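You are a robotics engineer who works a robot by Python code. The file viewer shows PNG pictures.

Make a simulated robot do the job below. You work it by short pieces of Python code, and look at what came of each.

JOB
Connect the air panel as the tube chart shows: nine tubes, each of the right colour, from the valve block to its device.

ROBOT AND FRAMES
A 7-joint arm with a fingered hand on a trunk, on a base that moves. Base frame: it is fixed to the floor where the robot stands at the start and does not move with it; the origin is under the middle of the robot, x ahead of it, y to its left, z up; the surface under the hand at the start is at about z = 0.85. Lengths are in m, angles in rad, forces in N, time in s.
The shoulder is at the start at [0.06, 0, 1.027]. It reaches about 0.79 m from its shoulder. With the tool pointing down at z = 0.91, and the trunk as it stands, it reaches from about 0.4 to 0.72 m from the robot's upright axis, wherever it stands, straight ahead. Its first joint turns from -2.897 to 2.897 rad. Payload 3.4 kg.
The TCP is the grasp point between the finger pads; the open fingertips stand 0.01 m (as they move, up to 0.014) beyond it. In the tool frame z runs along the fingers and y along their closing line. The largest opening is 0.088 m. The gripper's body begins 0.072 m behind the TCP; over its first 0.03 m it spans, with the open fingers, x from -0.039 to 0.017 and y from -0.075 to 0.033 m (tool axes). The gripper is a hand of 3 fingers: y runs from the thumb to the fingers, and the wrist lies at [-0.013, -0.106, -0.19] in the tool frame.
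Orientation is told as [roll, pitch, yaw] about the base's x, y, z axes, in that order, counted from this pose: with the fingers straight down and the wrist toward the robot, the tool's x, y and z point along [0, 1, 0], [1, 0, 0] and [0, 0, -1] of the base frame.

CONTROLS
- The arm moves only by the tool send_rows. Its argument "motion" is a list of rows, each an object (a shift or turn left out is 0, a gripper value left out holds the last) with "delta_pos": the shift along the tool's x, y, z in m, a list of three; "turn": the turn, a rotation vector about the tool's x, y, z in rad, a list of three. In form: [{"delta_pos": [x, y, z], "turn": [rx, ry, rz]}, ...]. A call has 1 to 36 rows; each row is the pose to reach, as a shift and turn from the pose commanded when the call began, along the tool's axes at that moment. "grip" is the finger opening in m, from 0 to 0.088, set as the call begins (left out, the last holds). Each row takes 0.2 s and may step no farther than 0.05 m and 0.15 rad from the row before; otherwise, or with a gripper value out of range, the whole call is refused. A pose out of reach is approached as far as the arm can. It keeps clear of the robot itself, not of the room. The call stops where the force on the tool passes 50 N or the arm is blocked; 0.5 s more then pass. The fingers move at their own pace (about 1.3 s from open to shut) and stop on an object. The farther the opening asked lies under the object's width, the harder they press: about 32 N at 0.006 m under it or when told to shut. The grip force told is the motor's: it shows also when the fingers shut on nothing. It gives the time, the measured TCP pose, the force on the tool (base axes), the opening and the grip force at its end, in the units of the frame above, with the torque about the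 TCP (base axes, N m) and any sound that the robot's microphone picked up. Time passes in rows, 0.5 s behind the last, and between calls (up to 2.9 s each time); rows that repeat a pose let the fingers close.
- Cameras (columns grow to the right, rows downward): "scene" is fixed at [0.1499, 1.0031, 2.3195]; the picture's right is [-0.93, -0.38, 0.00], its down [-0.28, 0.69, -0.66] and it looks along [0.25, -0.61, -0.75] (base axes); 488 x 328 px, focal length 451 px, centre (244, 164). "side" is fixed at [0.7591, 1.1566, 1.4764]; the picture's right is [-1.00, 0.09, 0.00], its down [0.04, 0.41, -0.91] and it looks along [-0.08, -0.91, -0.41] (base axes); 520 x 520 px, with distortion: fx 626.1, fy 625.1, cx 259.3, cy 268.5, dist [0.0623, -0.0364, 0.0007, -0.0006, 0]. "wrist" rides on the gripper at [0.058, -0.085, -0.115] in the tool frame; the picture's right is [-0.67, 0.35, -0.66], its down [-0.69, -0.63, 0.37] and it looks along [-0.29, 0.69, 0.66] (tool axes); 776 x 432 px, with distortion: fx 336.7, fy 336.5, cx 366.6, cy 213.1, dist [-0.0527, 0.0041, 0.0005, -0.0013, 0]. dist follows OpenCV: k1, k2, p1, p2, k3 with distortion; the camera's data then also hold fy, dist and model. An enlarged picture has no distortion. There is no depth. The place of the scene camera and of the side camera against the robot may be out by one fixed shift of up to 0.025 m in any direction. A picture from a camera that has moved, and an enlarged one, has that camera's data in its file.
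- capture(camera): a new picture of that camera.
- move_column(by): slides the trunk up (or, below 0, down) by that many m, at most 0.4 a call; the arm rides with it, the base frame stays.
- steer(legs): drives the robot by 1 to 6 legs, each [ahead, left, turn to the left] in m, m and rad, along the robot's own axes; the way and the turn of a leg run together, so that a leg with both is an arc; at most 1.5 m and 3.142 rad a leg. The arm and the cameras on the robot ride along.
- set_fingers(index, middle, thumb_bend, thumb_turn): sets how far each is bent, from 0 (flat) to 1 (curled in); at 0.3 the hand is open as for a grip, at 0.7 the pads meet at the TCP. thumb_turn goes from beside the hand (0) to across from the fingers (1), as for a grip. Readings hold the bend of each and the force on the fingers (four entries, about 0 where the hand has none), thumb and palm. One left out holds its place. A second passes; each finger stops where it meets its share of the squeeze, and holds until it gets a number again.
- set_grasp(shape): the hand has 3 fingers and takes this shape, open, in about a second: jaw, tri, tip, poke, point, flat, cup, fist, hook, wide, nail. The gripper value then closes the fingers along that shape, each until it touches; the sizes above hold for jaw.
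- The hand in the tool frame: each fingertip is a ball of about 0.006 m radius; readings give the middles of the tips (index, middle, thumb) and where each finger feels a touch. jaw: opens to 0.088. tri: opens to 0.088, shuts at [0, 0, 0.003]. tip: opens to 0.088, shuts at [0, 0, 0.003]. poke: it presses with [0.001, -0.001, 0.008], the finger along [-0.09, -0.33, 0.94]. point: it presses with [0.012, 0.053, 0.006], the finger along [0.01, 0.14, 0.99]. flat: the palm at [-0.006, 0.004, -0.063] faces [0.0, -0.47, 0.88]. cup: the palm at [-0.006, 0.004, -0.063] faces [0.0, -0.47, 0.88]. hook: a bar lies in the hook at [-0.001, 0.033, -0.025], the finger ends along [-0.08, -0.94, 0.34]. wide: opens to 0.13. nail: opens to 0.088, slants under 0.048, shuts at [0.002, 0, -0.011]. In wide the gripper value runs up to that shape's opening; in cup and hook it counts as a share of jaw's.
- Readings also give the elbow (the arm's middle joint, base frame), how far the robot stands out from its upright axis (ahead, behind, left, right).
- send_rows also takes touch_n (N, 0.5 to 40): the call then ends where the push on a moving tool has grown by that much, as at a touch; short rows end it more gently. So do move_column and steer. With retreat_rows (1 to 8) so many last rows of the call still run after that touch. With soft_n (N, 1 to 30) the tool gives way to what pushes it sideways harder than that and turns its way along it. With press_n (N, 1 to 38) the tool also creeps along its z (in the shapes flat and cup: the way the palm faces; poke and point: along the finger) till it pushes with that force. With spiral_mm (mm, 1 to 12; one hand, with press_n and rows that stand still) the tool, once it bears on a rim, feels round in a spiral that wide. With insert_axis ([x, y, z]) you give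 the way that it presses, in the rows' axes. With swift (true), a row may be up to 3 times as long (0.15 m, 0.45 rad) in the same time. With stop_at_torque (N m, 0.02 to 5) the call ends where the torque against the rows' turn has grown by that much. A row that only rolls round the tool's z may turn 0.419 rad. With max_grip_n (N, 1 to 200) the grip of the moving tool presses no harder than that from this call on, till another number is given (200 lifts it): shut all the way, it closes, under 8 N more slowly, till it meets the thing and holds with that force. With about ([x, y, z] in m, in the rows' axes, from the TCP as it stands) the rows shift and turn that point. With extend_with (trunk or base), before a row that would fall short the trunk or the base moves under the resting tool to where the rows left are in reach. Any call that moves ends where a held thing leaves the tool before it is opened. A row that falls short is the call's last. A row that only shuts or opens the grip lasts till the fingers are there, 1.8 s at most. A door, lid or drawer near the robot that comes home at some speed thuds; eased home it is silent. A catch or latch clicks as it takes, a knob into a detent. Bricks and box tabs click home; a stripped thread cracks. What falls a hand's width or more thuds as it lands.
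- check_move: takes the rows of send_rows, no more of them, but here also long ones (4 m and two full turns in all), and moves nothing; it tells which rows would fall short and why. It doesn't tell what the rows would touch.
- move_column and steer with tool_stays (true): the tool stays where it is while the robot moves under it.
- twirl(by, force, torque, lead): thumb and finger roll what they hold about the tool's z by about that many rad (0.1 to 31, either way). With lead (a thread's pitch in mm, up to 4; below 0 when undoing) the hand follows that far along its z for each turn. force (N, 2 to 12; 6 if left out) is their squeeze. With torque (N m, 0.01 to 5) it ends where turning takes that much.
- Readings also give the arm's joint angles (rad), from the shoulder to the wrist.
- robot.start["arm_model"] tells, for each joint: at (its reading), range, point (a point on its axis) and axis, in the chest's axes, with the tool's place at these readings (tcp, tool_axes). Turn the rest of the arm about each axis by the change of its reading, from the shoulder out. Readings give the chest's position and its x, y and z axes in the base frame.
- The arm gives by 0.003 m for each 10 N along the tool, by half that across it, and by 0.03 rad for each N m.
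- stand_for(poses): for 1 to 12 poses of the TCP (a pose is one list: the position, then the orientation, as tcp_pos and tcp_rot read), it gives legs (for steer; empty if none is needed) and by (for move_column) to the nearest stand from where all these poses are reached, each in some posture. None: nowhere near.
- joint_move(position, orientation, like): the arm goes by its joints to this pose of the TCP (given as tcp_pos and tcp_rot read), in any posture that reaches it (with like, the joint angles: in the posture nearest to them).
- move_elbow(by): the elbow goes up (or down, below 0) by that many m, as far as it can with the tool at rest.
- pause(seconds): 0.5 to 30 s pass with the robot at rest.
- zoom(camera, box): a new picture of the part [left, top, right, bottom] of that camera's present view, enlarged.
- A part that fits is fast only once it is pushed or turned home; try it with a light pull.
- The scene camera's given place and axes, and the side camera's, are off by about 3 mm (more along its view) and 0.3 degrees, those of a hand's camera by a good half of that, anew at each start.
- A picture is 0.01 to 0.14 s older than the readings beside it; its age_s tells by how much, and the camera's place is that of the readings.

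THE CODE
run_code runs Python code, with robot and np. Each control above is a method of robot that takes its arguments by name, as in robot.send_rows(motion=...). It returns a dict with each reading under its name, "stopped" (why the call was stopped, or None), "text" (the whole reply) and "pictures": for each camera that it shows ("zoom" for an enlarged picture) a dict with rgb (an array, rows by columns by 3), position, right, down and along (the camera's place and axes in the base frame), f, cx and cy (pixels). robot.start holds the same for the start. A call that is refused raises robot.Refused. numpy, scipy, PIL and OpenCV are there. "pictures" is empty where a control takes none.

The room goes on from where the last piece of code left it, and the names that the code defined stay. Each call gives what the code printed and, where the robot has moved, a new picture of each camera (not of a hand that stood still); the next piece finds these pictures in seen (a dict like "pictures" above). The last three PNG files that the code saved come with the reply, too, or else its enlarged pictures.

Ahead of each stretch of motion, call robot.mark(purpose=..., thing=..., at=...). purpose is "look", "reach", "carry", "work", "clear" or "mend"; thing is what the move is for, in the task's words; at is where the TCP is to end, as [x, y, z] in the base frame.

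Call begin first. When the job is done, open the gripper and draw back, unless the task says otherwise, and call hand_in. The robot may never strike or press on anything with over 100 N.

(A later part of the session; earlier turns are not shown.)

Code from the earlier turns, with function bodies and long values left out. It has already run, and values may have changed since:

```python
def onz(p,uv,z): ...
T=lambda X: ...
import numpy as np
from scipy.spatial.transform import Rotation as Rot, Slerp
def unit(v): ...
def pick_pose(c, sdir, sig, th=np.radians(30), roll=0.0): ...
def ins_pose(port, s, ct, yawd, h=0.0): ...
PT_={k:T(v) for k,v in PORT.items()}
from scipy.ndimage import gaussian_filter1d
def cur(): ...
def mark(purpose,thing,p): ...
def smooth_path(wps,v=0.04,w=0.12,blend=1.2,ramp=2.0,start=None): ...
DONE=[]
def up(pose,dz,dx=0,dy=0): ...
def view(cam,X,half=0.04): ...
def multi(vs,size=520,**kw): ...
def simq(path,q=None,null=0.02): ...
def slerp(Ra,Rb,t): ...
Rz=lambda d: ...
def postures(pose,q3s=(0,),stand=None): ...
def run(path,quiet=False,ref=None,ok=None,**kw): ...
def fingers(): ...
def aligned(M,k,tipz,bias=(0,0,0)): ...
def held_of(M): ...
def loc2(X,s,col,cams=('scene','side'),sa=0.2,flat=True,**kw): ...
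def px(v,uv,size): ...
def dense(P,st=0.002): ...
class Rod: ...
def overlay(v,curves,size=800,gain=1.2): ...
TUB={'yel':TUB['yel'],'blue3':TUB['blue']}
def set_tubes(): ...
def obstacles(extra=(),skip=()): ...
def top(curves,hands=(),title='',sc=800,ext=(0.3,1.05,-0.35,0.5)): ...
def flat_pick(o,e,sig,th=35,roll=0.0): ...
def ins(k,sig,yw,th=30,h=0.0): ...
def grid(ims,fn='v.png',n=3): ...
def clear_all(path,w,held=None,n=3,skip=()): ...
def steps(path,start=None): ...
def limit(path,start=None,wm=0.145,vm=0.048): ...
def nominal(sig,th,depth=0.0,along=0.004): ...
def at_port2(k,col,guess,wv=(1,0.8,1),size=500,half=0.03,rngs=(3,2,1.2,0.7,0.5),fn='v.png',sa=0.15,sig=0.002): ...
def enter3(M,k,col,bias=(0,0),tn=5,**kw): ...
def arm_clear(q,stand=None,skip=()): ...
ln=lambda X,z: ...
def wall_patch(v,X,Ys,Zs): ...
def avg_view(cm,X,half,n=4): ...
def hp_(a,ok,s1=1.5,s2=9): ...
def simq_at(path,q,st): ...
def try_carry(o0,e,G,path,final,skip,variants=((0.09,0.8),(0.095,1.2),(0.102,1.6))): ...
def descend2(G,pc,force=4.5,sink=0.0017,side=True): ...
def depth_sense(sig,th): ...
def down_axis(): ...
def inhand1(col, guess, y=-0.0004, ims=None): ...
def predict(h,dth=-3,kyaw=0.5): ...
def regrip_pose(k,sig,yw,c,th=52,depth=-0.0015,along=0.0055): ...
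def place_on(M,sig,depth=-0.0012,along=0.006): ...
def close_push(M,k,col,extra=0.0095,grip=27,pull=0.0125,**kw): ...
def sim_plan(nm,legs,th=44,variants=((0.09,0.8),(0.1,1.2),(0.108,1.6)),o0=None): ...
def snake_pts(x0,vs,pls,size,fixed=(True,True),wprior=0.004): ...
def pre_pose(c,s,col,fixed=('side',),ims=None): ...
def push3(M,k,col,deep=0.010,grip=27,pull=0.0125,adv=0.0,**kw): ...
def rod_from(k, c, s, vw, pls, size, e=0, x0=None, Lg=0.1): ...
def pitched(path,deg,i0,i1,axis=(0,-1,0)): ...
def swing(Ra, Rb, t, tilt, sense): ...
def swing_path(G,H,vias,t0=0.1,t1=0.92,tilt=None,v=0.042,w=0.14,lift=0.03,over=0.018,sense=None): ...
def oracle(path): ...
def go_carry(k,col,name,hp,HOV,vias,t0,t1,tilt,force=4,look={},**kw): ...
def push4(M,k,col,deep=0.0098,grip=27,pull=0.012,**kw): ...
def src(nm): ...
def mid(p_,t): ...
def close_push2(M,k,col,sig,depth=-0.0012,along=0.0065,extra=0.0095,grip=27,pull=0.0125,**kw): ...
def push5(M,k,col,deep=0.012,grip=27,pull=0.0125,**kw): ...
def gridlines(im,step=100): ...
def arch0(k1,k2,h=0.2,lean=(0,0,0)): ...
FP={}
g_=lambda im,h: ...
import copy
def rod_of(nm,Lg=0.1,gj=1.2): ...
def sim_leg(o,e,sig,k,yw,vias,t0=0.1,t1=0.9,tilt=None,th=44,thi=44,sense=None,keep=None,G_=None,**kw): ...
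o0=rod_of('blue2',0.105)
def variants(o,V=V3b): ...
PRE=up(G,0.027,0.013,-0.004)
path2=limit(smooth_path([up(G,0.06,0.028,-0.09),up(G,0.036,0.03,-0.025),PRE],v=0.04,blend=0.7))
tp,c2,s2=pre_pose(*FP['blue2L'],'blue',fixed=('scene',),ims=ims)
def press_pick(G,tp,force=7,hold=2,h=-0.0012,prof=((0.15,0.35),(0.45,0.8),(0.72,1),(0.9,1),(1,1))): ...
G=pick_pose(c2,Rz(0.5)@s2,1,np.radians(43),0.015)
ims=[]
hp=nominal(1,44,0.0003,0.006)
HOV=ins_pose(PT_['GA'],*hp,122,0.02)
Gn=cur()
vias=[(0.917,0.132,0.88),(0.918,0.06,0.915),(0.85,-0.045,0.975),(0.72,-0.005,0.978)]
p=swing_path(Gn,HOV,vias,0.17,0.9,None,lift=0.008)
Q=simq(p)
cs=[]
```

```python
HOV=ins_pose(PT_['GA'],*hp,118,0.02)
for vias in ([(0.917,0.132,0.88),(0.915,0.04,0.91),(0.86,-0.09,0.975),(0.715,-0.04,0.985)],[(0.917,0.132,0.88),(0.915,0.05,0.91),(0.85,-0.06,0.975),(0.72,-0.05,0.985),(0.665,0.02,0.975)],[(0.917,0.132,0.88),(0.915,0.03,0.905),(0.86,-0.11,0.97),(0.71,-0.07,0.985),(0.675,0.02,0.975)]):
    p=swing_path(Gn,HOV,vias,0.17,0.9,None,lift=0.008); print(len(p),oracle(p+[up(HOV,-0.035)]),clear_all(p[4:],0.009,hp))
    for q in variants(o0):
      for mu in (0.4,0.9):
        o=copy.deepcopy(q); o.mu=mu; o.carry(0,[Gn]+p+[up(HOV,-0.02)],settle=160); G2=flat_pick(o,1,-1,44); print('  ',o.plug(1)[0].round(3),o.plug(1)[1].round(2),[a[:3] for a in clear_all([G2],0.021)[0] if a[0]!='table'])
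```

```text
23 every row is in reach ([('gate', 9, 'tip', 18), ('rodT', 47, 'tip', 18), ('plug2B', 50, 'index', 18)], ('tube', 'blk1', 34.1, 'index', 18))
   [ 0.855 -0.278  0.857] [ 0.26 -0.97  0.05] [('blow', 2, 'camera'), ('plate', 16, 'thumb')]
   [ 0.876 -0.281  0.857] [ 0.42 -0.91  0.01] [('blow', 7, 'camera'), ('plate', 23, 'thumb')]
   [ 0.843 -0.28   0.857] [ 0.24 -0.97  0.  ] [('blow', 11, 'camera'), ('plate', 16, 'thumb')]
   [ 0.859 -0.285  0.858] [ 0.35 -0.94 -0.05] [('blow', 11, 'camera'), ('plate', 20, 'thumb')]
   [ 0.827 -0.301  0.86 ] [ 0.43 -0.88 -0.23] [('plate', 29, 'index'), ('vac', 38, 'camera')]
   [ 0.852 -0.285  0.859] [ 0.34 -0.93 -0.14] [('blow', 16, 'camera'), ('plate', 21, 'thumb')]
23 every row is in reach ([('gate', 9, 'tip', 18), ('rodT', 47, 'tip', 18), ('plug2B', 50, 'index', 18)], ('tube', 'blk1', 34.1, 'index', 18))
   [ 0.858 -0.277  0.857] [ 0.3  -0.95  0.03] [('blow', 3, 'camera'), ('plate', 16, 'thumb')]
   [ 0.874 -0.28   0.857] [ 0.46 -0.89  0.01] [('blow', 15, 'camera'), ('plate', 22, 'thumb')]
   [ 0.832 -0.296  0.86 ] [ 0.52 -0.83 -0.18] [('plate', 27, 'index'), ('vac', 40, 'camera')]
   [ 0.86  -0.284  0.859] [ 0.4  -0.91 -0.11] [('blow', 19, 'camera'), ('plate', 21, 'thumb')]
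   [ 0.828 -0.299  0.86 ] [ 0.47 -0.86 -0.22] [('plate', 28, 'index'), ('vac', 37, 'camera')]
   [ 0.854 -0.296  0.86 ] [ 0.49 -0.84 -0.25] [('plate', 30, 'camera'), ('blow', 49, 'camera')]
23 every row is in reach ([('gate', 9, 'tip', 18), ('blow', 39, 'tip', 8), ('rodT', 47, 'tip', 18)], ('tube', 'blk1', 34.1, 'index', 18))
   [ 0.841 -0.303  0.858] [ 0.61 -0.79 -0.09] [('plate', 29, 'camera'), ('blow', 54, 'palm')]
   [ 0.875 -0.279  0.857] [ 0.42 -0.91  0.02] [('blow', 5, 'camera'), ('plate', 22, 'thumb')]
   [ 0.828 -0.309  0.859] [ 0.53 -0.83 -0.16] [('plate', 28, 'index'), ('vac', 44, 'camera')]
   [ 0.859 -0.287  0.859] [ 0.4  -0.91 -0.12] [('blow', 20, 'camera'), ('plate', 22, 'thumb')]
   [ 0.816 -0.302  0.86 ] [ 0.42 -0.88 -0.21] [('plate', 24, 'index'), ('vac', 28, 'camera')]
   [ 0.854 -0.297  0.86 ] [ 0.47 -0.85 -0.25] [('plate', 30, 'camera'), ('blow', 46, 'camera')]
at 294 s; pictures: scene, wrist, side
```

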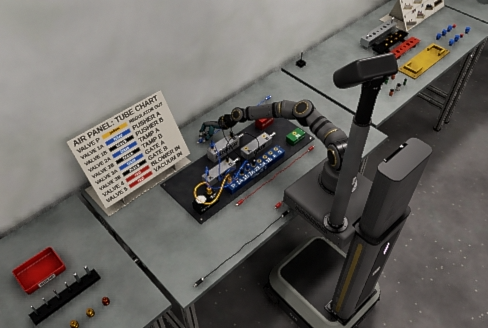

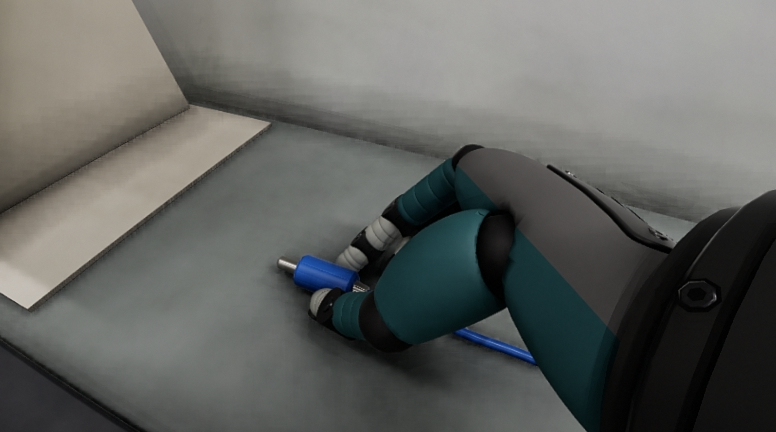

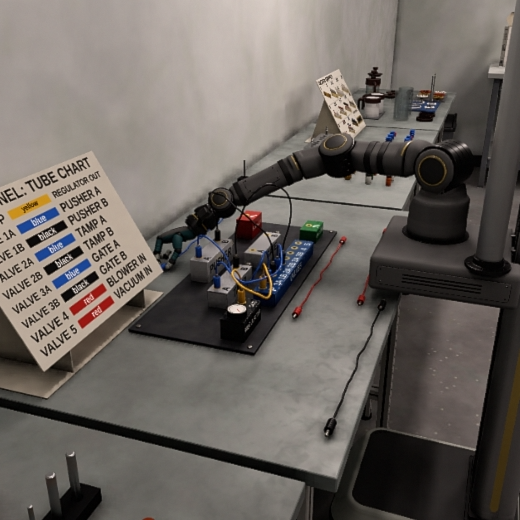

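```python
vias=[(0.917,0.132,0.88),(0.915,0.05,0.91),(0.85,-0.06,0.975),(0.72,-0.05,0.985),(0.668,0.02,0.975)]
M=go_carry('GA','blue','blue2',hp,HOV,vias,0.17,0.9,None,force=4.5,lift=0.008)
```

```text
24 ([('gate', 9, 'tip', 20), ('table', 42, 'tip', 0), ('rodT', 47, 'tip', 20)], ('tube', 'blk1', 34.1, 'index', 20)) every row is in reach
t 299.4 stop None | tcp [0.6867 0.0578 0.9409] F [ 0.3  0.6 -0.3] w 0.0119 gf 2.4 | chest z 1.1195 q [ 1.29  1.7   1.51  2.05 -1.05  0.79 -1.88]
   err mm [ 0.3 -0.3  0.7] mrad [ 1.5 -2.8  3.3]
   tips [[-0.0006, 0.0104, 0.0039], [0.0012, -0.0142, 0.0026]] touch [[0.0009, 0.0047, 0.0028], None, [0.0007, -0.0091, 0.0012]] [2.7, 0.0, 0.0, 0.1, 2.6, 0.1]
   sense -0.9
  rings ['3A', '3B', 'GA'] shift [ 1.8 -0.4  1.6] res 0.1 vs reading [ 1.5  2.  -0.2]
 tip-port mm [-6.5 -2.4 10.4] axis [-0.26  -0.067 -0.963] theta 28.6 yaw 3.6 along 5.6 depth -1.1 y -1.8
at 299 s; pictures: scene, wrist, side, v.png
```

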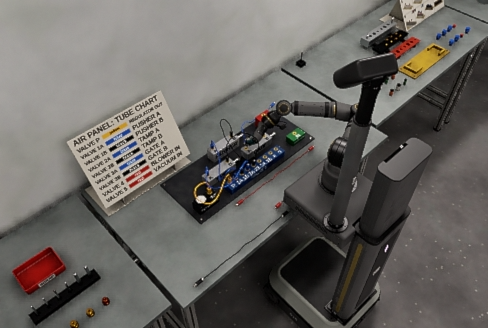

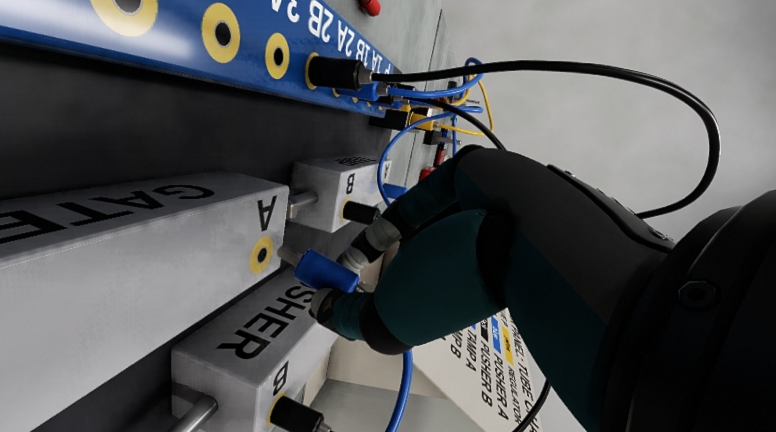

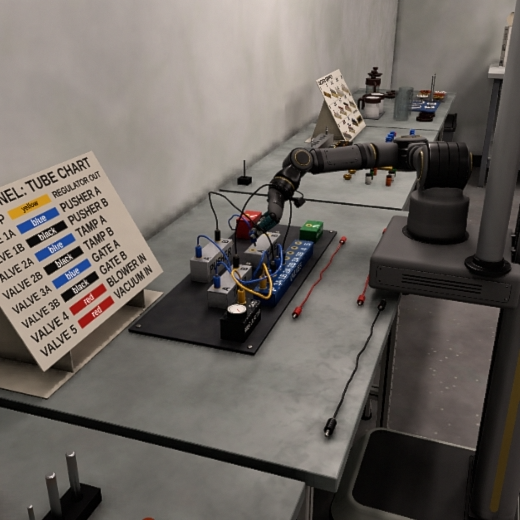

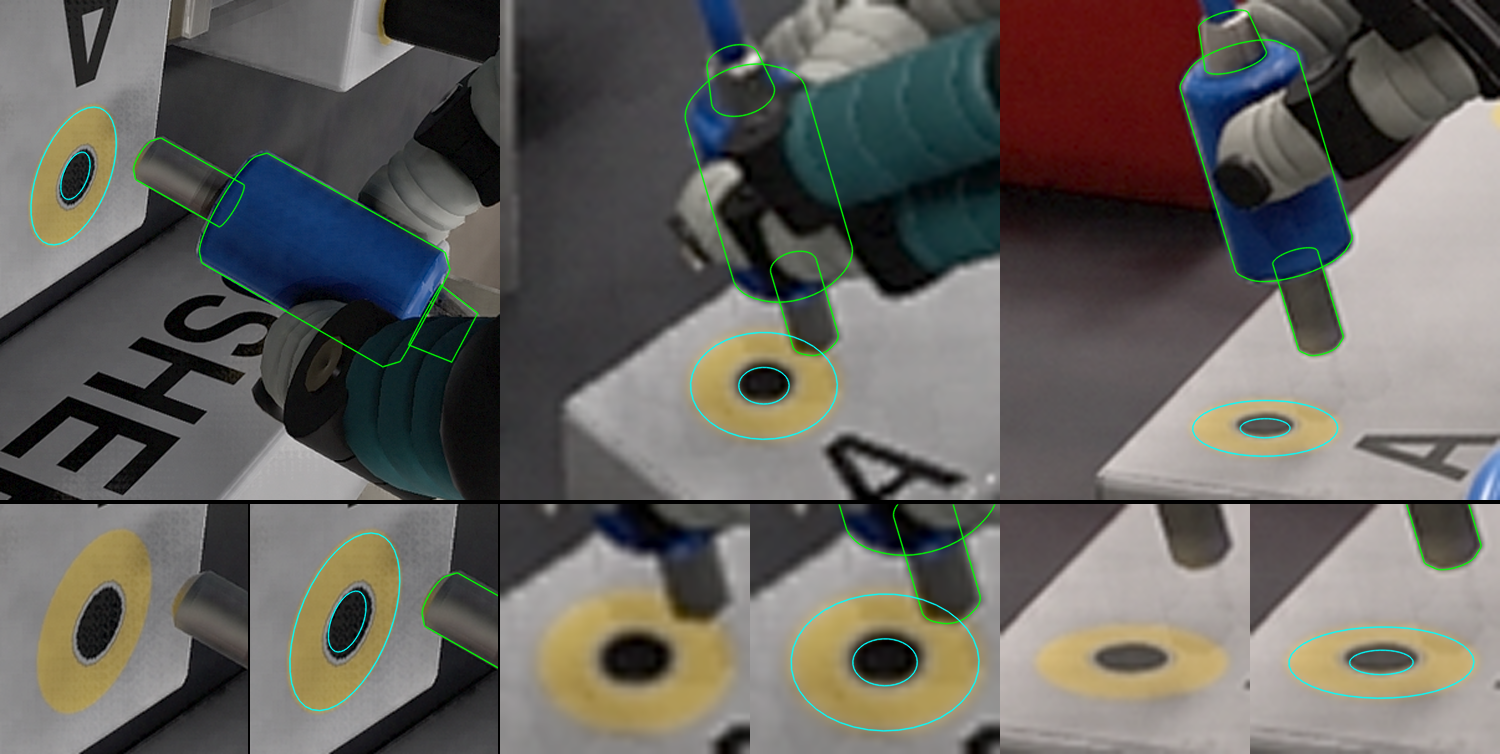

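```python
def part_aligned(M,k,tipz,f=1.0,bias=(0,0,0)):
    (p,R),c,s=M; tip=c+s*0.025; ax=np.cross(s,[0,0,-1.]); dR=Rot.from_rotvec(unit(ax)*np.arcsin(np.linalg.norm(ax))*f).as_matrix()
    return PT_[k]+[0,0,tipz]+np.array(bias)+dR@(p-tip),dR@R
A=part_aligned(M,'GA',0.0045,0.78); A2=part_aligned(M,'GA',-0.006,1.0)
print(clear_all([A,A2],0.009,n=4),oracle([A,A2]))
mark('work','blue tube into GATE A',aligned(M,'GA',-0.012)[0])
r=run(limit([A],M[0],wm=0.11),ref=M[0],max_grip_n=6.5); fingers()
M=at_port2('GA','blue',held_of(M))
```

```text
([('gate', 18, 'tip', 1), ('vac', 30, 'camera', 1), ('valve', 32, 'camera', 1), ('plug2B', 33, 'index', 1)], ('tube', 'blk1', 30.4, 'middle', 1)) every row is in reach
t 300.4 stop None | tcp [0.6872 0.0591 0.935 ] F [ 0.2 -0.6 -0.1] w 0.0119 gf 2.6 | chest z 1.1195 q [ 1.4   1.81  1.44  2.13 -1.13  0.67 -2.07]
   err mm [-0.9 -1.4 -0.5] mrad [1.4 3.6 3. ]
   tips [[-0.0006, 0.0104, 0.0039], [0.0012, -0.0142, 0.0026]] touch [[0.0012, 0.0054, 0.0027], None, [0.0006, -0.009, 0.0016]] [2.6, 0.1, 0.1, 0.0, 2.6, 0.0]
  rings ['3A', '3B', 'GA'] shift [1.9 0.5 0.8] res 0.2 vs reading [0.3 0.5 1. ]
 tip-port mm [-1.  -0.6  4.9] axis [-0.071 -0.003 -0.997] theta 28.3 yaw 4.4 along 5.7 depth -1.0 y -1.7
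at 300 s; pictures: scene, wrist, side, v.png
```

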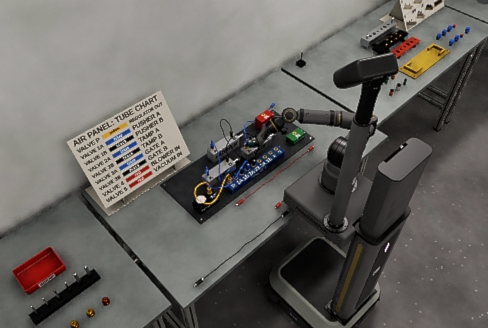

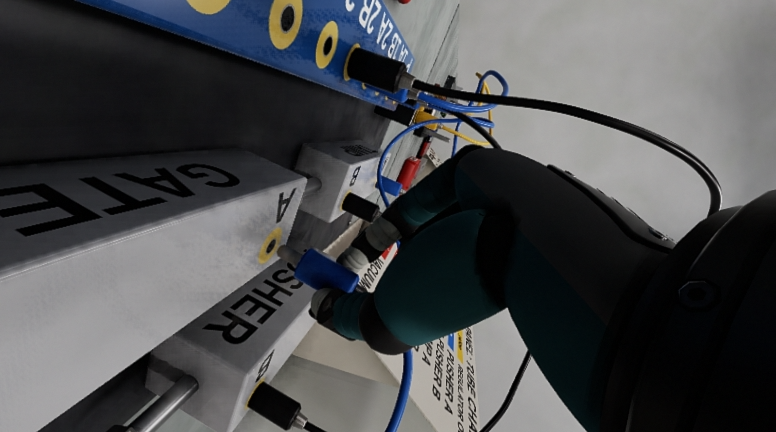

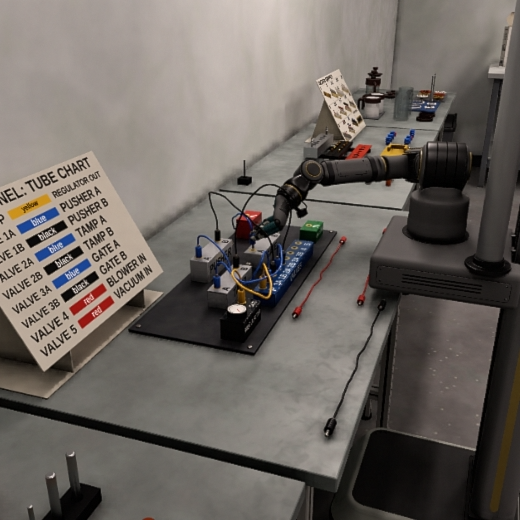

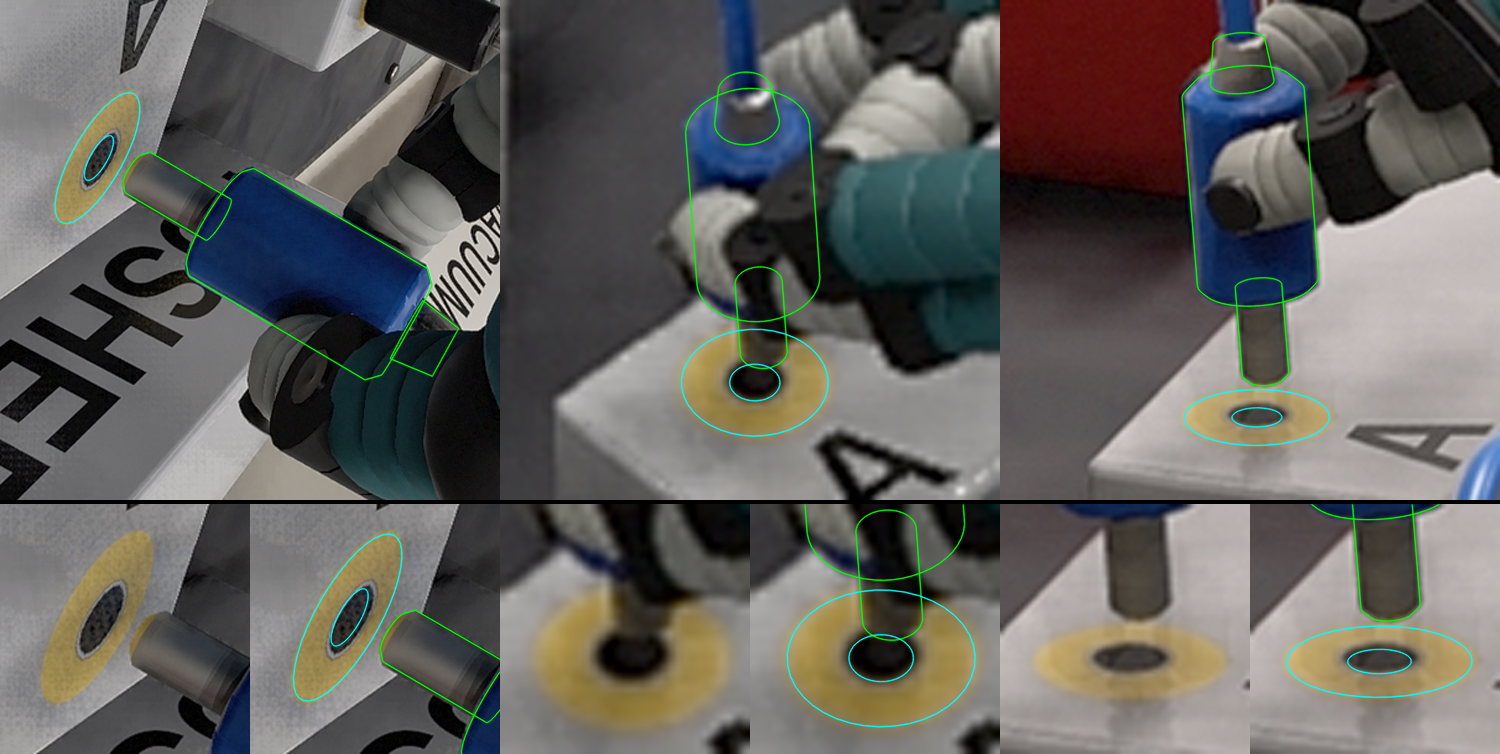

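```python
def swivel_pose(M,k,tipz,dth,bias=(0,0,0)):
    # plug upright in the hole; the hand turned about the pinch so that theta grows by dth
    p,R=aligned(M,k,tipz,bias); pin=np.array([0.0006,-0.0012,0.0028]); Pw=p+R@pin; ax=unit(np.cross(R[:,2],[0,0,-1.])); ax=unit(R[:,1]*np.sign(R[:,1]@ax)); Rr=Rot.from_rotvec(ax*np.radians(dth)).as_matrix()
    return Pw+Rr@(p-Pw),Rr@R
path=[part_aligned(M,'GA',z,0.0) for z in (0.002,-0.0008,-0.0032,-0.0046)]+[swivel_pose(M,'GA',-0.0048,d) for d in (7,13,18)]
print([np.degrees(np.arccos(-P[1][2,2])).round() for P in path],oracle(path))
r=run(limit(path,M[0]),ref=M[0],touch_n=5); fingers()
pc=cur(); M=at_port2('GA','blue',(pc[1].T@[0,0,-1.],pc[1].T@(PT_['GA']+[0,0,0.0215]-pc[0])))
```

```text
[np.float64(58.0), np.float64(58.0), np.float64(58.0), np.float64(58.0), np.float64(55.0), np.float64(49.0), np.float64(44.0)] every row is in reach
t 302.8 stop None | tcp [0.6858 0.0576 0.9247] F [0.3 1.2 1.7] w 0.0111 gf 2.8 | chest z 1.1194 q [ 1.25  1.56  1.44  2.07 -1.05  0.7  -1.85]
   err mm [-0.9 -2.8 -2.1] mrad [-5.6 -0.9  2.8]
   tips [[0.0013, 0.0092, 0.0037], [0.0012, -0.0142, 0.0026]] touch [[0.0015, 0.0068, 0.004], None, [0.0, -0.0089, 0.002]] [2.6, 0.1, 0.0, 0.1, 2.3, 0.0]
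  rings ['3A', '3B', '4', 'GA'] shift [ 2.2 -0.6  0.7] res 0.2 vs reading [0.4 2.1 0.8]
 tip-port mm [ 0.1 -0.1 -3.4] axis [ 0.017  0.003 -1.   ] theta 47.3 yaw 4.4 along 2.8 depth -0.9 y -1.6
at 303 s; pictures: scene, wrist, side, v.png
```

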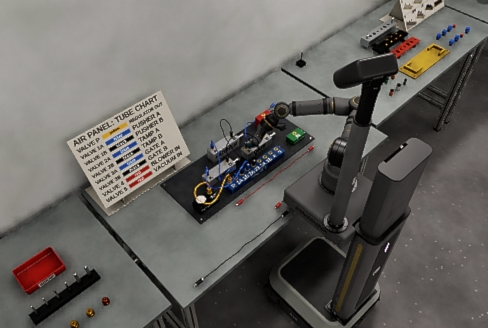

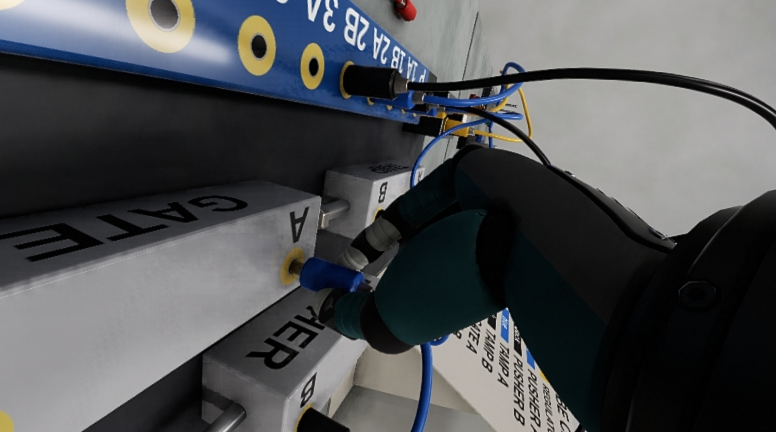

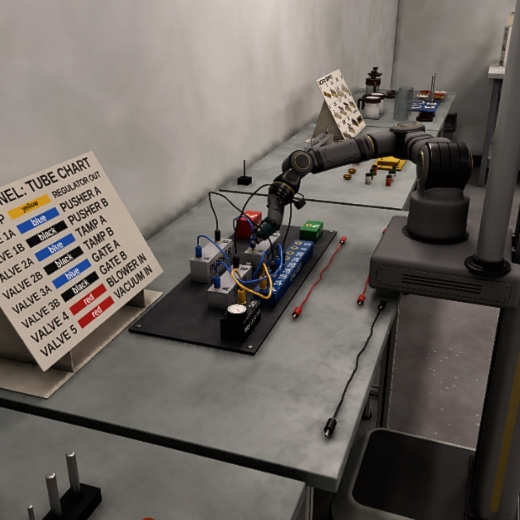

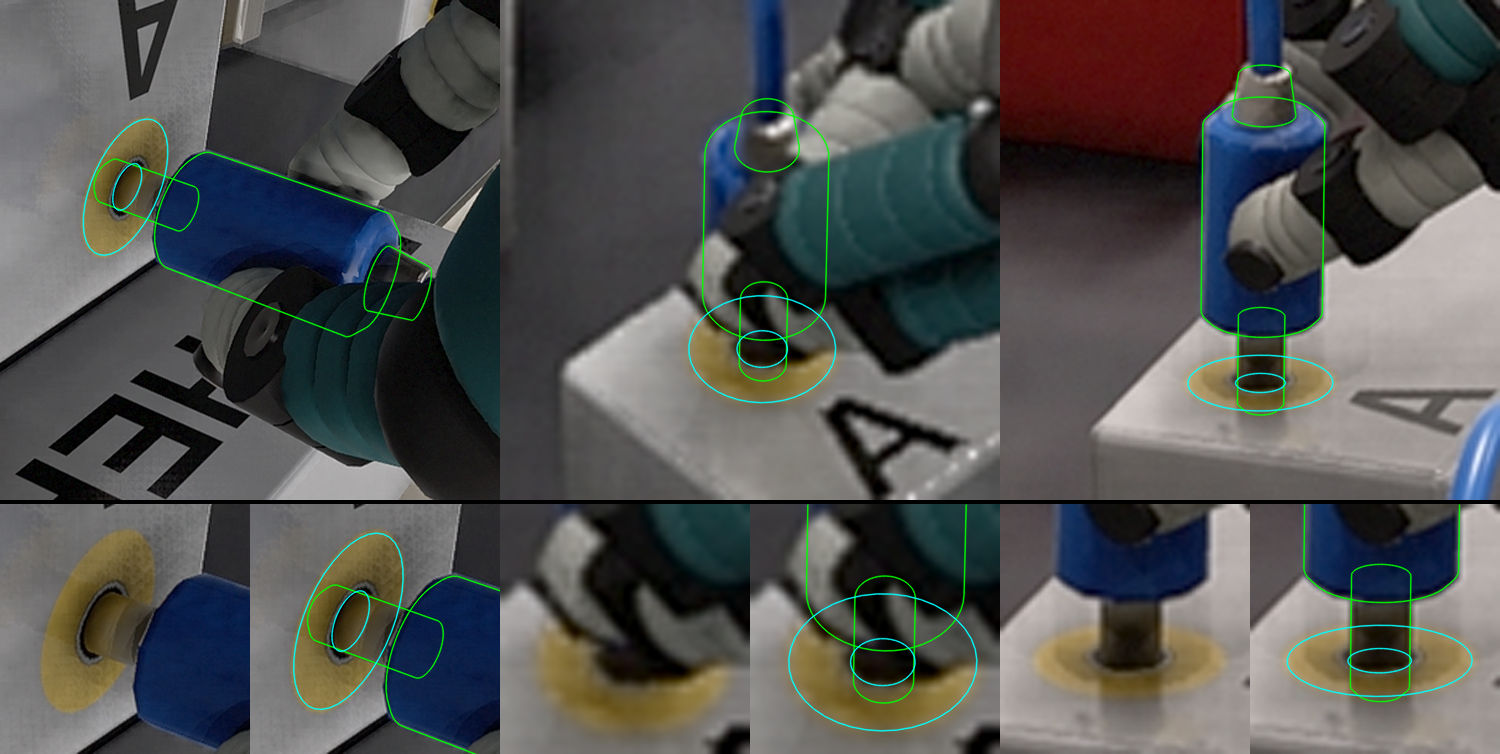

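```python
def push6(M,k,col,deep=0.0115,grip=28,pull=0.0135,hold=3,**kw):
    (p,R),c,s=M; left=(c+s*0.025)[2]-PT_[k][2]+0.012; D=left+deep
    lat=-(c-PT_[k])*[1,1,0]*0.8
    path=[(p+lat*min(1,0.3+2*f)+[0,0,-D*f],R) for f in(0.02,0.22,0.5,0.8)+(1.0,)*hold]
    if pull: path+=[(p+lat+[0,0,-D+pull*f],R) for f in(0.6,1.0)]
    r=run(path,ref=M[0],max_grip_n=grip,ok=True); fingers(); snap=[l for l in r['text'].split('\n') if 'heard' in l or 'stopped' in l]; print('  ',snap)
    pc=cur(); g=(pc[1].T@[0,0,-1.],pc[1].T@(PT_[k]+[0,0,0.013]-pc[0]))
    return snap,at_port2(k,col,g,**kw)
snap,M=push6(M,'GA','blue',deep=0.011,pull=0.013)
```

```text
t 305.1 stop None | tcp [0.6863 0.059  0.9159] F [-0.7  1.8 -8.1] w 0.0086 gf 28.2 | chest z 1.1191 q [ 1.24  1.57  1.42  2.06 -1.05  0.69 -1.86]
   err mm [-0.2 -0.9 -2.9] mrad [-1.5  4.2  4.1]
   tips [[0.0011, 0.0089, 0.0032], [-0.0004, -0.011, 0.0007]] touch [[0.0014, 0.0065, 0.0024], None, [-0.0006, -0.0077, 0.0008]] [25.4, 0.0, 0.0, 0.0, 23.6, 0.0]
   ['heard: snap']
  reg 0.65 [-2.2 -1.9  0. ]  rings ['3A', '3B', 'GA'] shift [1.2 0.3 0.8] res 0.3 vs reading [1.2 0.9 0.4]
 tip-port mm [ -0.1  -0.5 -11.2] axis [-0.014 -0.025 -1.   ] theta 45.2 yaw 3.5 along 1.6 depth -1.3 y -1.1
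at 305 s; pictures: scene, wrist, side, v.png
```

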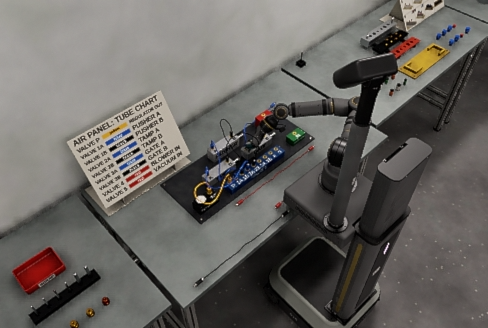

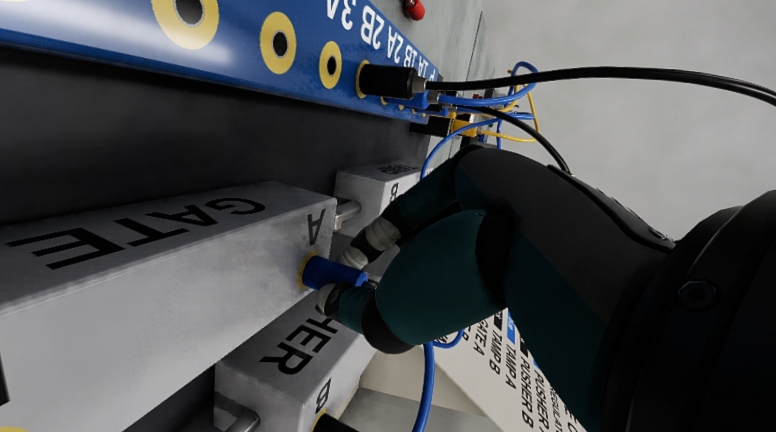

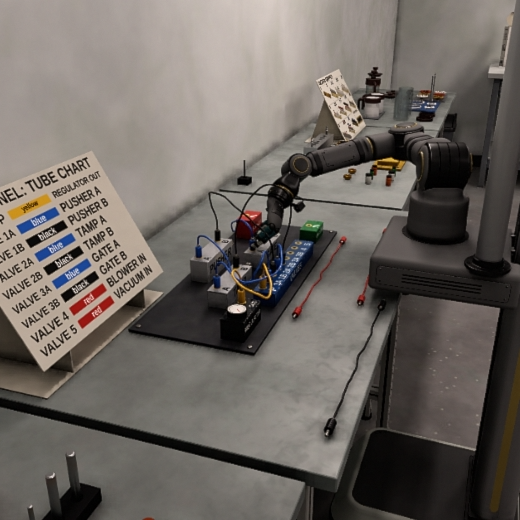

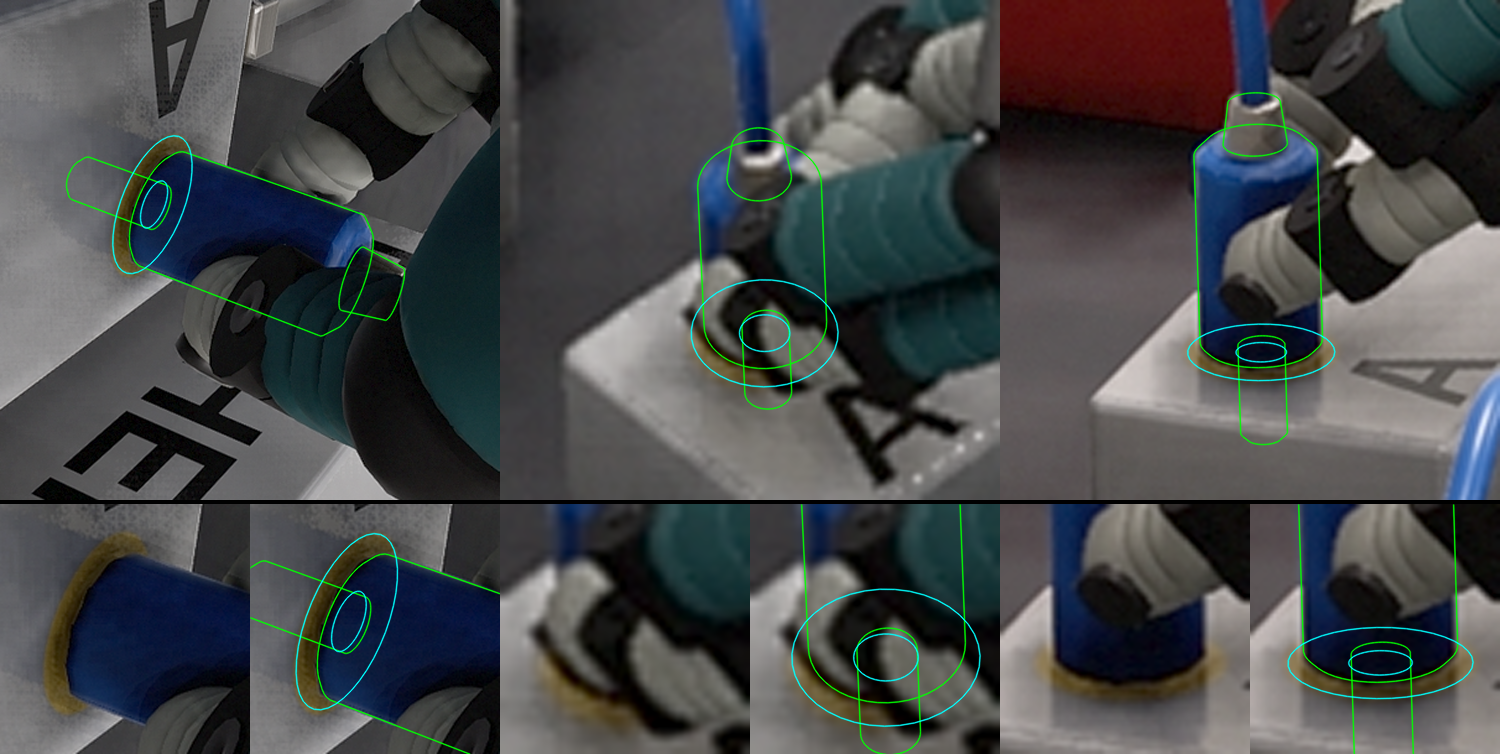

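```python
DONE.append('GA')
vw=[view('scene',[0.78,-0.12,0.9],0.2),view('side',[0.78,-0.12,0.92],0.17)]
grid([gridlines(overlay(v,[],900,gain=1.4)) for v in vw],n=2)
```

```text
at 305 s; pictures: v.png
```

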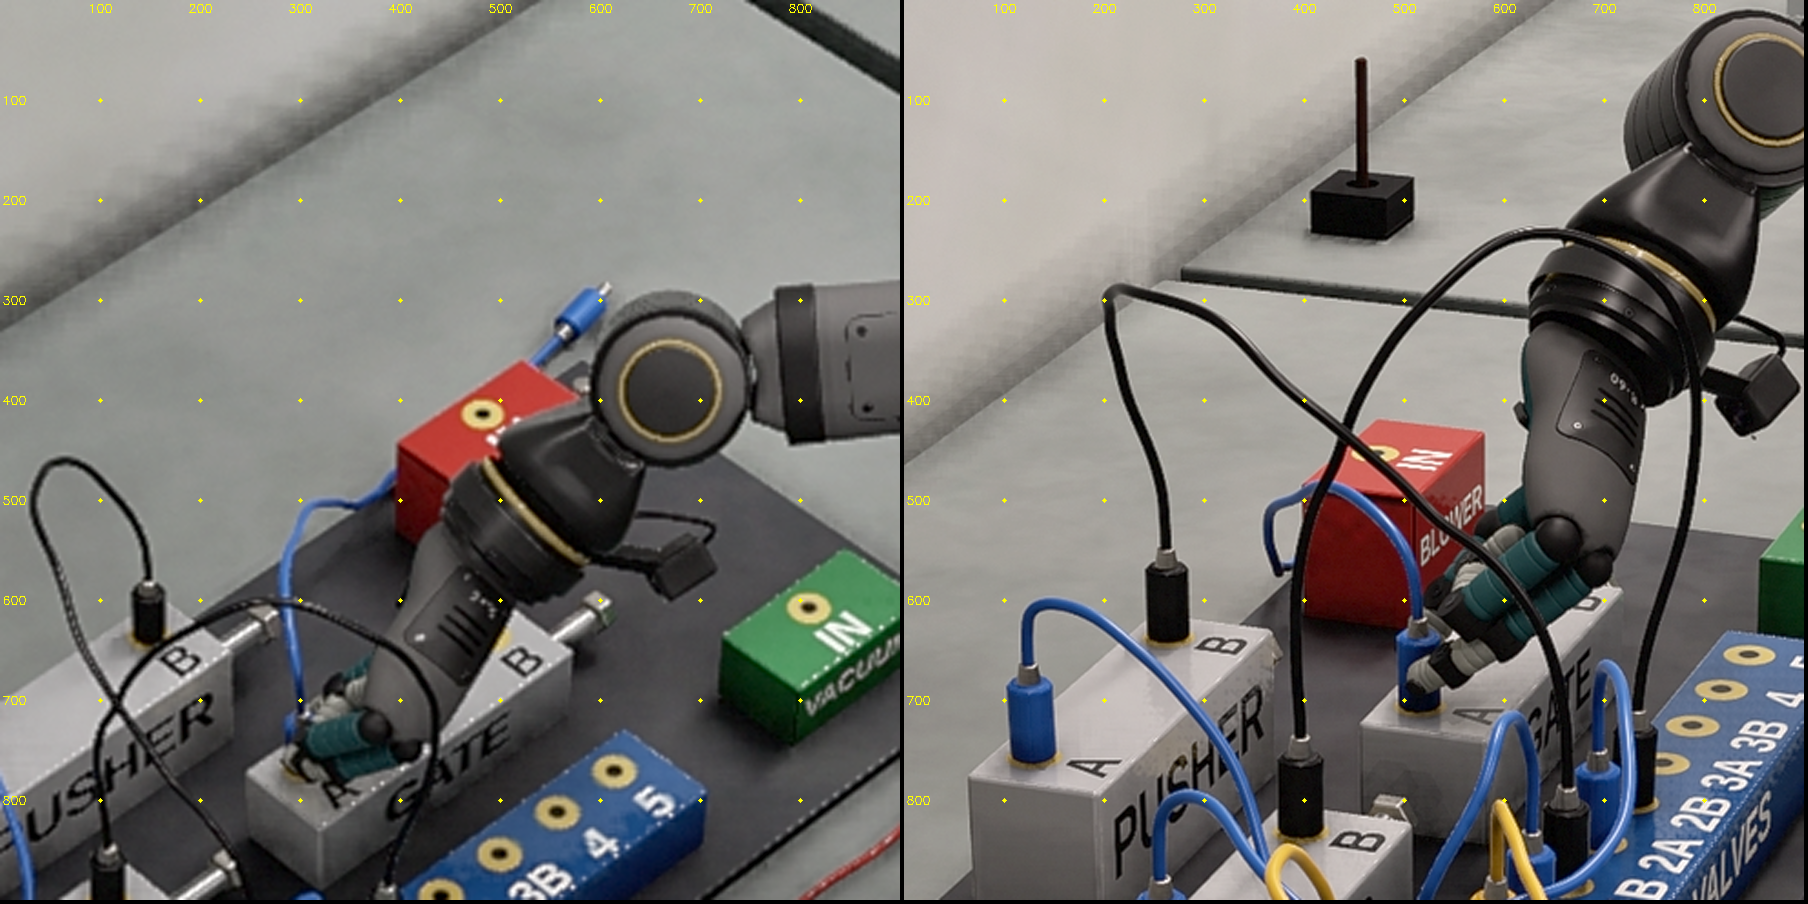

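```python
X_=onz(vw[0],px(vw[0],(581,311),900),0.8585); X2=onz(vw[0],px(vw[0],(606,288),900),0.8585); print(X_,X2)
def to_T(x): return x
cR,sR,vs=loc2(X_[:2],unit(X2-X_),'blue',cams=('scene',))
for th in (30,34,38,41,44):
    for dy in (0,5,10,-8):
        G=pick_pose(cR,Rz(dy)@sR,-1,np.radians(th),0.025); print(th,dy,[a[:3] for a in clear_all([G],0.021,n=4)[0] if a[0]!='table'],(G[0]+G[1]@[-0.013,-0.106,-0.19]).round(2))
grid(multi(vs,500,plugs=[(cR,sR)],gain=1.4),n=1)
```

```text
[ 0.651  -0.5922  0.8585] [ 0.6454 -0.612   0.8585]
plug [ 0.651  -0.5922  0.8585] [-0.2697 -0.963   0.    ]
30 0 [('plate', 196, 'camera'), ('vac', 226, 'camera'), ('blow', 295, 'camera')] [ 0.57 -0.48  1.03]
30 5 [('plate', 202, 'camera'), ('vac', 232, 'camera'), ('blow', 307, 'camera')] [ 0.56 -0.48  1.03]
30 10 [('plate', 208, 'camera'), ('vac', 239, 'camera'), ('blow', 319, 'camera')] [ 0.55 -0.49  1.03]
30 -8 [('plate', 189, 'camera'), ('vac', 218, 'camera'), ('blow', 278, 'camera')] [ 0.59 -0.47  1.03]
34 0 [('plate', 188, 'camera'), ('vac', 220, 'camera'), ('blow', 290, 'camera')] [ 0.57 -0.47  1.02]
34 5 [('plate', 194, 'camera'), ('vac', 226, 'camera'), ('blow', 301, 'camera')] [ 0.56 -0.47  1.02]
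34 10 [('plate', 201, 'camera'), ('vac', 233, 'camera'), ('blow', 314, 'camera')] [ 0.55 -0.48  1.02]
34 -8 [('plate', 182, 'camera'), ('vac', 212, 'camera'), ('blow', 273, 'camera')] [ 0.59 -0.46  1.02]
38 0 [('plate', 182, 'camera'), ('vac', 214, 'camera'), ('blow', 285, 'camera')] [ 0.58 -0.45  1.02]
38 5 [('plate', 187, 'camera'), ('vac', 220, 'camera'), ('blow', 297, 'camera')] [ 0.56 -0.46  1.02]
38 10 [('plate', 194, 'camera'), ('vac', 227, 'camera'), ('blow', 309, 'camera')] [ 0.55 -0.47  1.02]
38 -8 [('plate', 175, 'camera'), ('vac', 207, 'camera'), ('blow', 268, 'camera')] [ 0.6  -0.45  1.02]
41 0 [('plate', 177, 'camera'), ('vac', 211, 'camera'), ('blow', 282, 'camera')] [ 0.58 -0.45  1.01]
41 5 [('plate', 182, 'camera'), ('vac', 217, 'camera'), ('blow', 294, 'camera')] [ 0.57 -0.45  1.01]
41 10 [('plate', 189, 'camera'), ('vac', 224, 'camera'), ('blow', 307, 'camera')] [ 0.55 -0.46  1.01]
41 -8 [('plate', 170, 'camera'), ('vac', 204, 'camera'), ('blow', 265, 'camera')] [ 0.6  -0.44  1.01]
44 0 [('plate', 173, 'camera'), ('vac', 208, 'camera'), ('blow', 279, 'camera')] [ 0.58 -0.44  1.  ]
44 5 [('plate', 178, 'camera'), ('vac', 214, 'camera'), ('blow', 291, 'camera')] [ 0.57 -0.45  1.  ]
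44 10 [('plate', 185, 'camera'), ('vac', 221, 'camera'), ('blow', 304, 'camera')] [ 0.55 -0.45  1.  ]
44 -8 [('plate', 166, 'camera'), ('vac', 201, 'camera'), ('blow', 262, 'camera')] [ 0.6  -0.43  1.  ]
at 305 s; pictures: v.png
```

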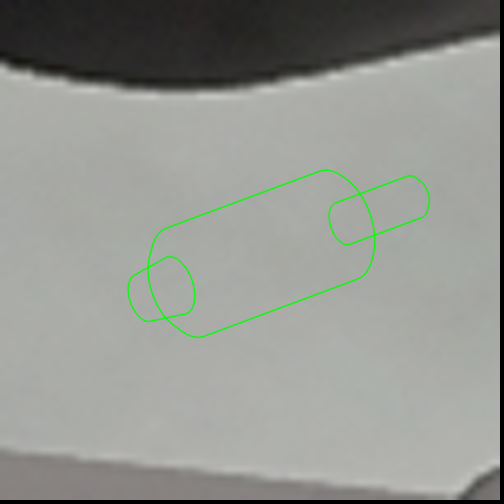

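```python
X_,X2=T(X_),T(X2); print(X_,X2)
cR,sR,vs=loc2(X_[:2],unit(X2-X_),'blue',cams=('scene',))
for th in (30,34,38,41,44):
    for dy in (0,5,10,-8):
        G=pick_pose(cR,Rz(dy)@sR,-1,np.radians(th),0.025); print(th,dy,[a[:3] for a in clear_all([G],0.021,n=4)[0] if a[0]!='table'],(G[0]+G[1]@[-0.013,-0.106,-0.19]).round(2))
grid(multi(vs,500,plugs=[(cR,sR)],gain=1.4),n=1)
```

```text
[ 0.8393 -0.2646  0.8585] [ 0.8426 -0.2849  0.8585]
plug [ 0.837  -0.2619  0.8582] [ 0.2448 -0.9696  0.0001]
30 0 [('plate', 8, 'thumb'), ('blow', 21, 'camera'), ('rodG', 52, 'camera')] [ 0.71 -0.2   1.03]
30 5 [('plate', 10, 'thumb'), ('blow', 28, 'camera'), ('rodG', 59, 'camera')] [ 0.7  -0.21  1.03]
30 10 [('plate', 11, 'thumb'), ('blow', 32, 'palm'), ('vac', 61, 'camera')] [ 0.7  -0.23  1.03]
30 -8 [('plate', 7, 'thumb'), ('blow', 10, 'camera'), ('rodG', 48, 'camera')] [ 0.72 -0.19  1.03]
34 0 [('plate', 7, 'thumb'), ('blow', 19, 'camera'), ('rodG', 43, 'camera')] [ 0.71 -0.19  1.02]
34 5 [('plate', 9, 'thumb'), ('blow', 24, 'palm'), ('rodG', 50, 'camera')] [ 0.7  -0.2   1.02]
34 10 [('plate', 10, 'thumb'), ('blow', 26, 'palm'), ('vac', 55, 'camera')] [ 0.7  -0.21  1.02]
34 -8 [('blow', 5, 'camera'), ('plate', 6, 'thumb'), ('rodG', 39, 'camera')] [ 0.72 -0.17  1.02]
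38 0 [('plate', 6, 'thumb'), ('blow', 16, 'palm'), ('rodG', 34, 'camera')] [ 0.7  -0.18  1.02]
38 5 [('plate', 8, 'thumb'), ('blow', 17, 'palm'), ('rodG', 42, 'camera')] [ 0.7  -0.19  1.02]
38 10 [('plate', 9, 'thumb'), ('blow', 20, 'palm'), ('vac', 51, 'camera')] [ 0.69 -0.2   1.02]
38 -8 [('blow', 3, 'camera'), ('plate', 5, 'thumb'), ('rodG', 32, 'camera')] [ 0.72 -0.16  1.02]
41 0 [('plate', 6, 'thumb'), ('blow', 11, 'palm'), ('rodG', 28, 'camera')] [ 0.7  -0.17  1.01]
41 5 [('plate', 7, 'thumb'), ('blow', 13, 'palm'), ('rodG', 36, 'camera')] [ 0.69 -0.18  1.01]
41 10 [('plate', 8, 'thumb'), ('blow', 16, 'palm'), ('rodG', 46, 'camera')] [ 0.69 -0.2   1.01]
41 -8 [('blow', 2, 'camera'), ('plate', 4, 'thumb'), ('rodG', 27, 'camera')] [ 0.72 -0.15  1.01]
44 0 [('plate', 5, 'thumb'), ('blow', 6, 'palm'), ('rodG', 23, 'camera')] [ 0.7  -0.16  1.  ]
44 5 [('plate', 6, 'thumb'), ('blow', 8, 'palm'), ('rodG', 31, 'camera')] [ 0.69 -0.18  1.  ]
44 10 [('plate', 7, 'thumb'), ('blow', 12, 'palm'), ('rodG', 42, 'camera')] [ 0.68 -0.19  1.  ]
44 -8 [('blow', 2, 'palm'), ('plate', 4, 'thumb'), ('rodG', 23, 'camera')] [ 0.71 -0.15  1.  ]
at 305 s; pictures: v.png
```

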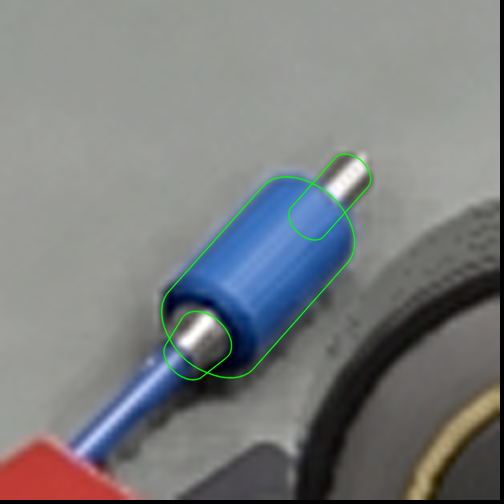

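```python
pls=[[(298,712),(291,640),(285,580),(295,530),(315,504),(350,502),(375,492),(393,475),(465,418),(535,362),(562,338)],
     [(515,622),(510,570),(485,525),(445,495),(410,486),(375,498),(362,530),(368,560),(385,572),(400,560),(415,520),(420,490)]]
x0=np.array([PT_['GA'],PT_['GA']+[0,0,0.032],(0.70,0.055,0.965),(0.74,0.03,0.97),(0.78,-0.02,0.92),(0.80,-0.07,0.875),(0.805,-0.12,0.86),(0.815,-0.18,0.858),cR-sR*0.019,cR+sR*0.013])
xx=dense(x0[1:-1],0.002); xx=gaussian_filter1d(xx,5,axis=0,mode='nearest'); xx=xx[np.linspace(0,len(xx)-1,27).astype(int)]; xx[0]=x0[1]; xx[-1]=x0[-2]; x=np.r_[[x0[0]],xx,[x0[-1]]]
x=snake_pts(x,vw[:1],pls[:1],900,wprior=0.05); print(x.round(3)[::3])
oA=Rod(x,Lg=0.102,gj=1.2,wp=0.35,mu=0.7,L=0.4); oA.hold(0,PT_['GA']+[0,0,0.013],np.array([0,0,-1.]),np.array([1.,0,0])); oA.obs=obstacles(skip=('blue2',))
for i in range(60): oA.step()
TUB['blue2']=x; set_tubes()
grid([overlay(v,[(x,(0,255,0)),(oA.x,(255,0,255))],650,gain=1.4) for v in vw],n=2)
G=pick_pose(cR,Rz(3)@sR,-1,np.radians(39),0.025); p,R=cur()
print('angle',np.degrees(Rot.from_matrix(G[1]@R.T).magnitude()))
for q in postures(G,(-0.8,0,0.8,1.4)): print(q.round(2))
for yw in (-10,5,20):
    H=ins('3A',-1,yw,40,0.0); print(yw,clear_all([H,up(H,-0.01)],0.012,skip=('blue2',),n=4)); 
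    for q in postures(H,(-0.8,0,0.8)): print('   ',q.round(2))
```

```text
length 0.388
[[ 0.689  0.059  0.899]
 [ 0.706  0.049  0.952]
 [ 0.737  0.022  0.962]
 [ 0.762 -0.01   0.945]
 [ 0.784 -0.039  0.919]
 [ 0.797 -0.071  0.89 ]
 [ 0.809 -0.109  0.871]
 [ 0.819 -0.153  0.864]
 [ 0.826 -0.198  0.86 ]
 [ 0.832 -0.243  0.858]]
angle 101.05900052216582
[-0.28  1.18 -0.8   1.54  2.51  0.42 -2.73]
[-0.28  1.18 -0.8   1.54 -0.63 -0.42  0.41]
[ 0.31  0.95  0.    1.54  0.17 -0.28 -1.04]
[ 0.89  1.18  0.8   1.54 -2.46  0.51  0.93]
[ 0.89  1.18  0.8   1.54  0.68 -0.51 -2.21]
[ 1.17  1.73  1.4   1.54 -2.56  0.84  0.26]
[ 1.17  1.73  1.4   1.54  0.58 -0.84 -2.89]
-10 ([('valve', 1, 'tip', 1), ('plug2B', 20, 'tip', 0), ('gate', 31, 'middle', 1), ('plate', 37, 'tip', 1)], ('tube', 'blk1', 29.7, 'tip', 0))
5 ([('valve', 1, 'tip', 1), ('plug2B', 22, 'tip', 1), ('gate', 23, 'middle', 1), ('plate', 37, 'tip', 1)], ('tube', 'blk1', 30.9, 'tip', 0))
    [-0.64  0.77 -0.8   2.46  2.13  1.42 -1.65]
    [-0.64  0.77 -0.8   2.46 -1.01 -1.42  1.49]
    [ 0.23  0.53  0.    2.46  1.93  0.98 -1.88]
    [ 0.23  0.53  0.    2.46 -1.21 -0.97  1.26]
    [ 1.1   0.77  0.8   2.46  1.8   0.5  -2.09]
    [ 1.1   0.77  0.8   2.46 -1.34 -0.5   1.06]
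20 ([('valve', 1, 'tip', 1), ('gate', 18, 'middle', 1), ('plug2B', 18, 'tip', 1), ('plugGA', 35, 'index', 1)], ('tube', 'blk1', 28.0, 'tip', 0))
    [-0.56  0.84 -0.8   2.28  1.88  1.5  -1.65]
    [-0.56  0.84 -0.8   2.28 -1.26 -1.5   1.49]
    [ 0.25  0.6   0.    2.28  1.57  1.01 -1.73]
    [ 0.25  0.6   0.    2.28 -1.57 -1.01  1.41]
    [ 1.06  0.84  0.8   2.28  1.11  0.53 -1.57]
    [ 1.06  0.84  0.8   2.28 -2.03 -0.53  1.57]
at 305 s; pictures: v.png
```

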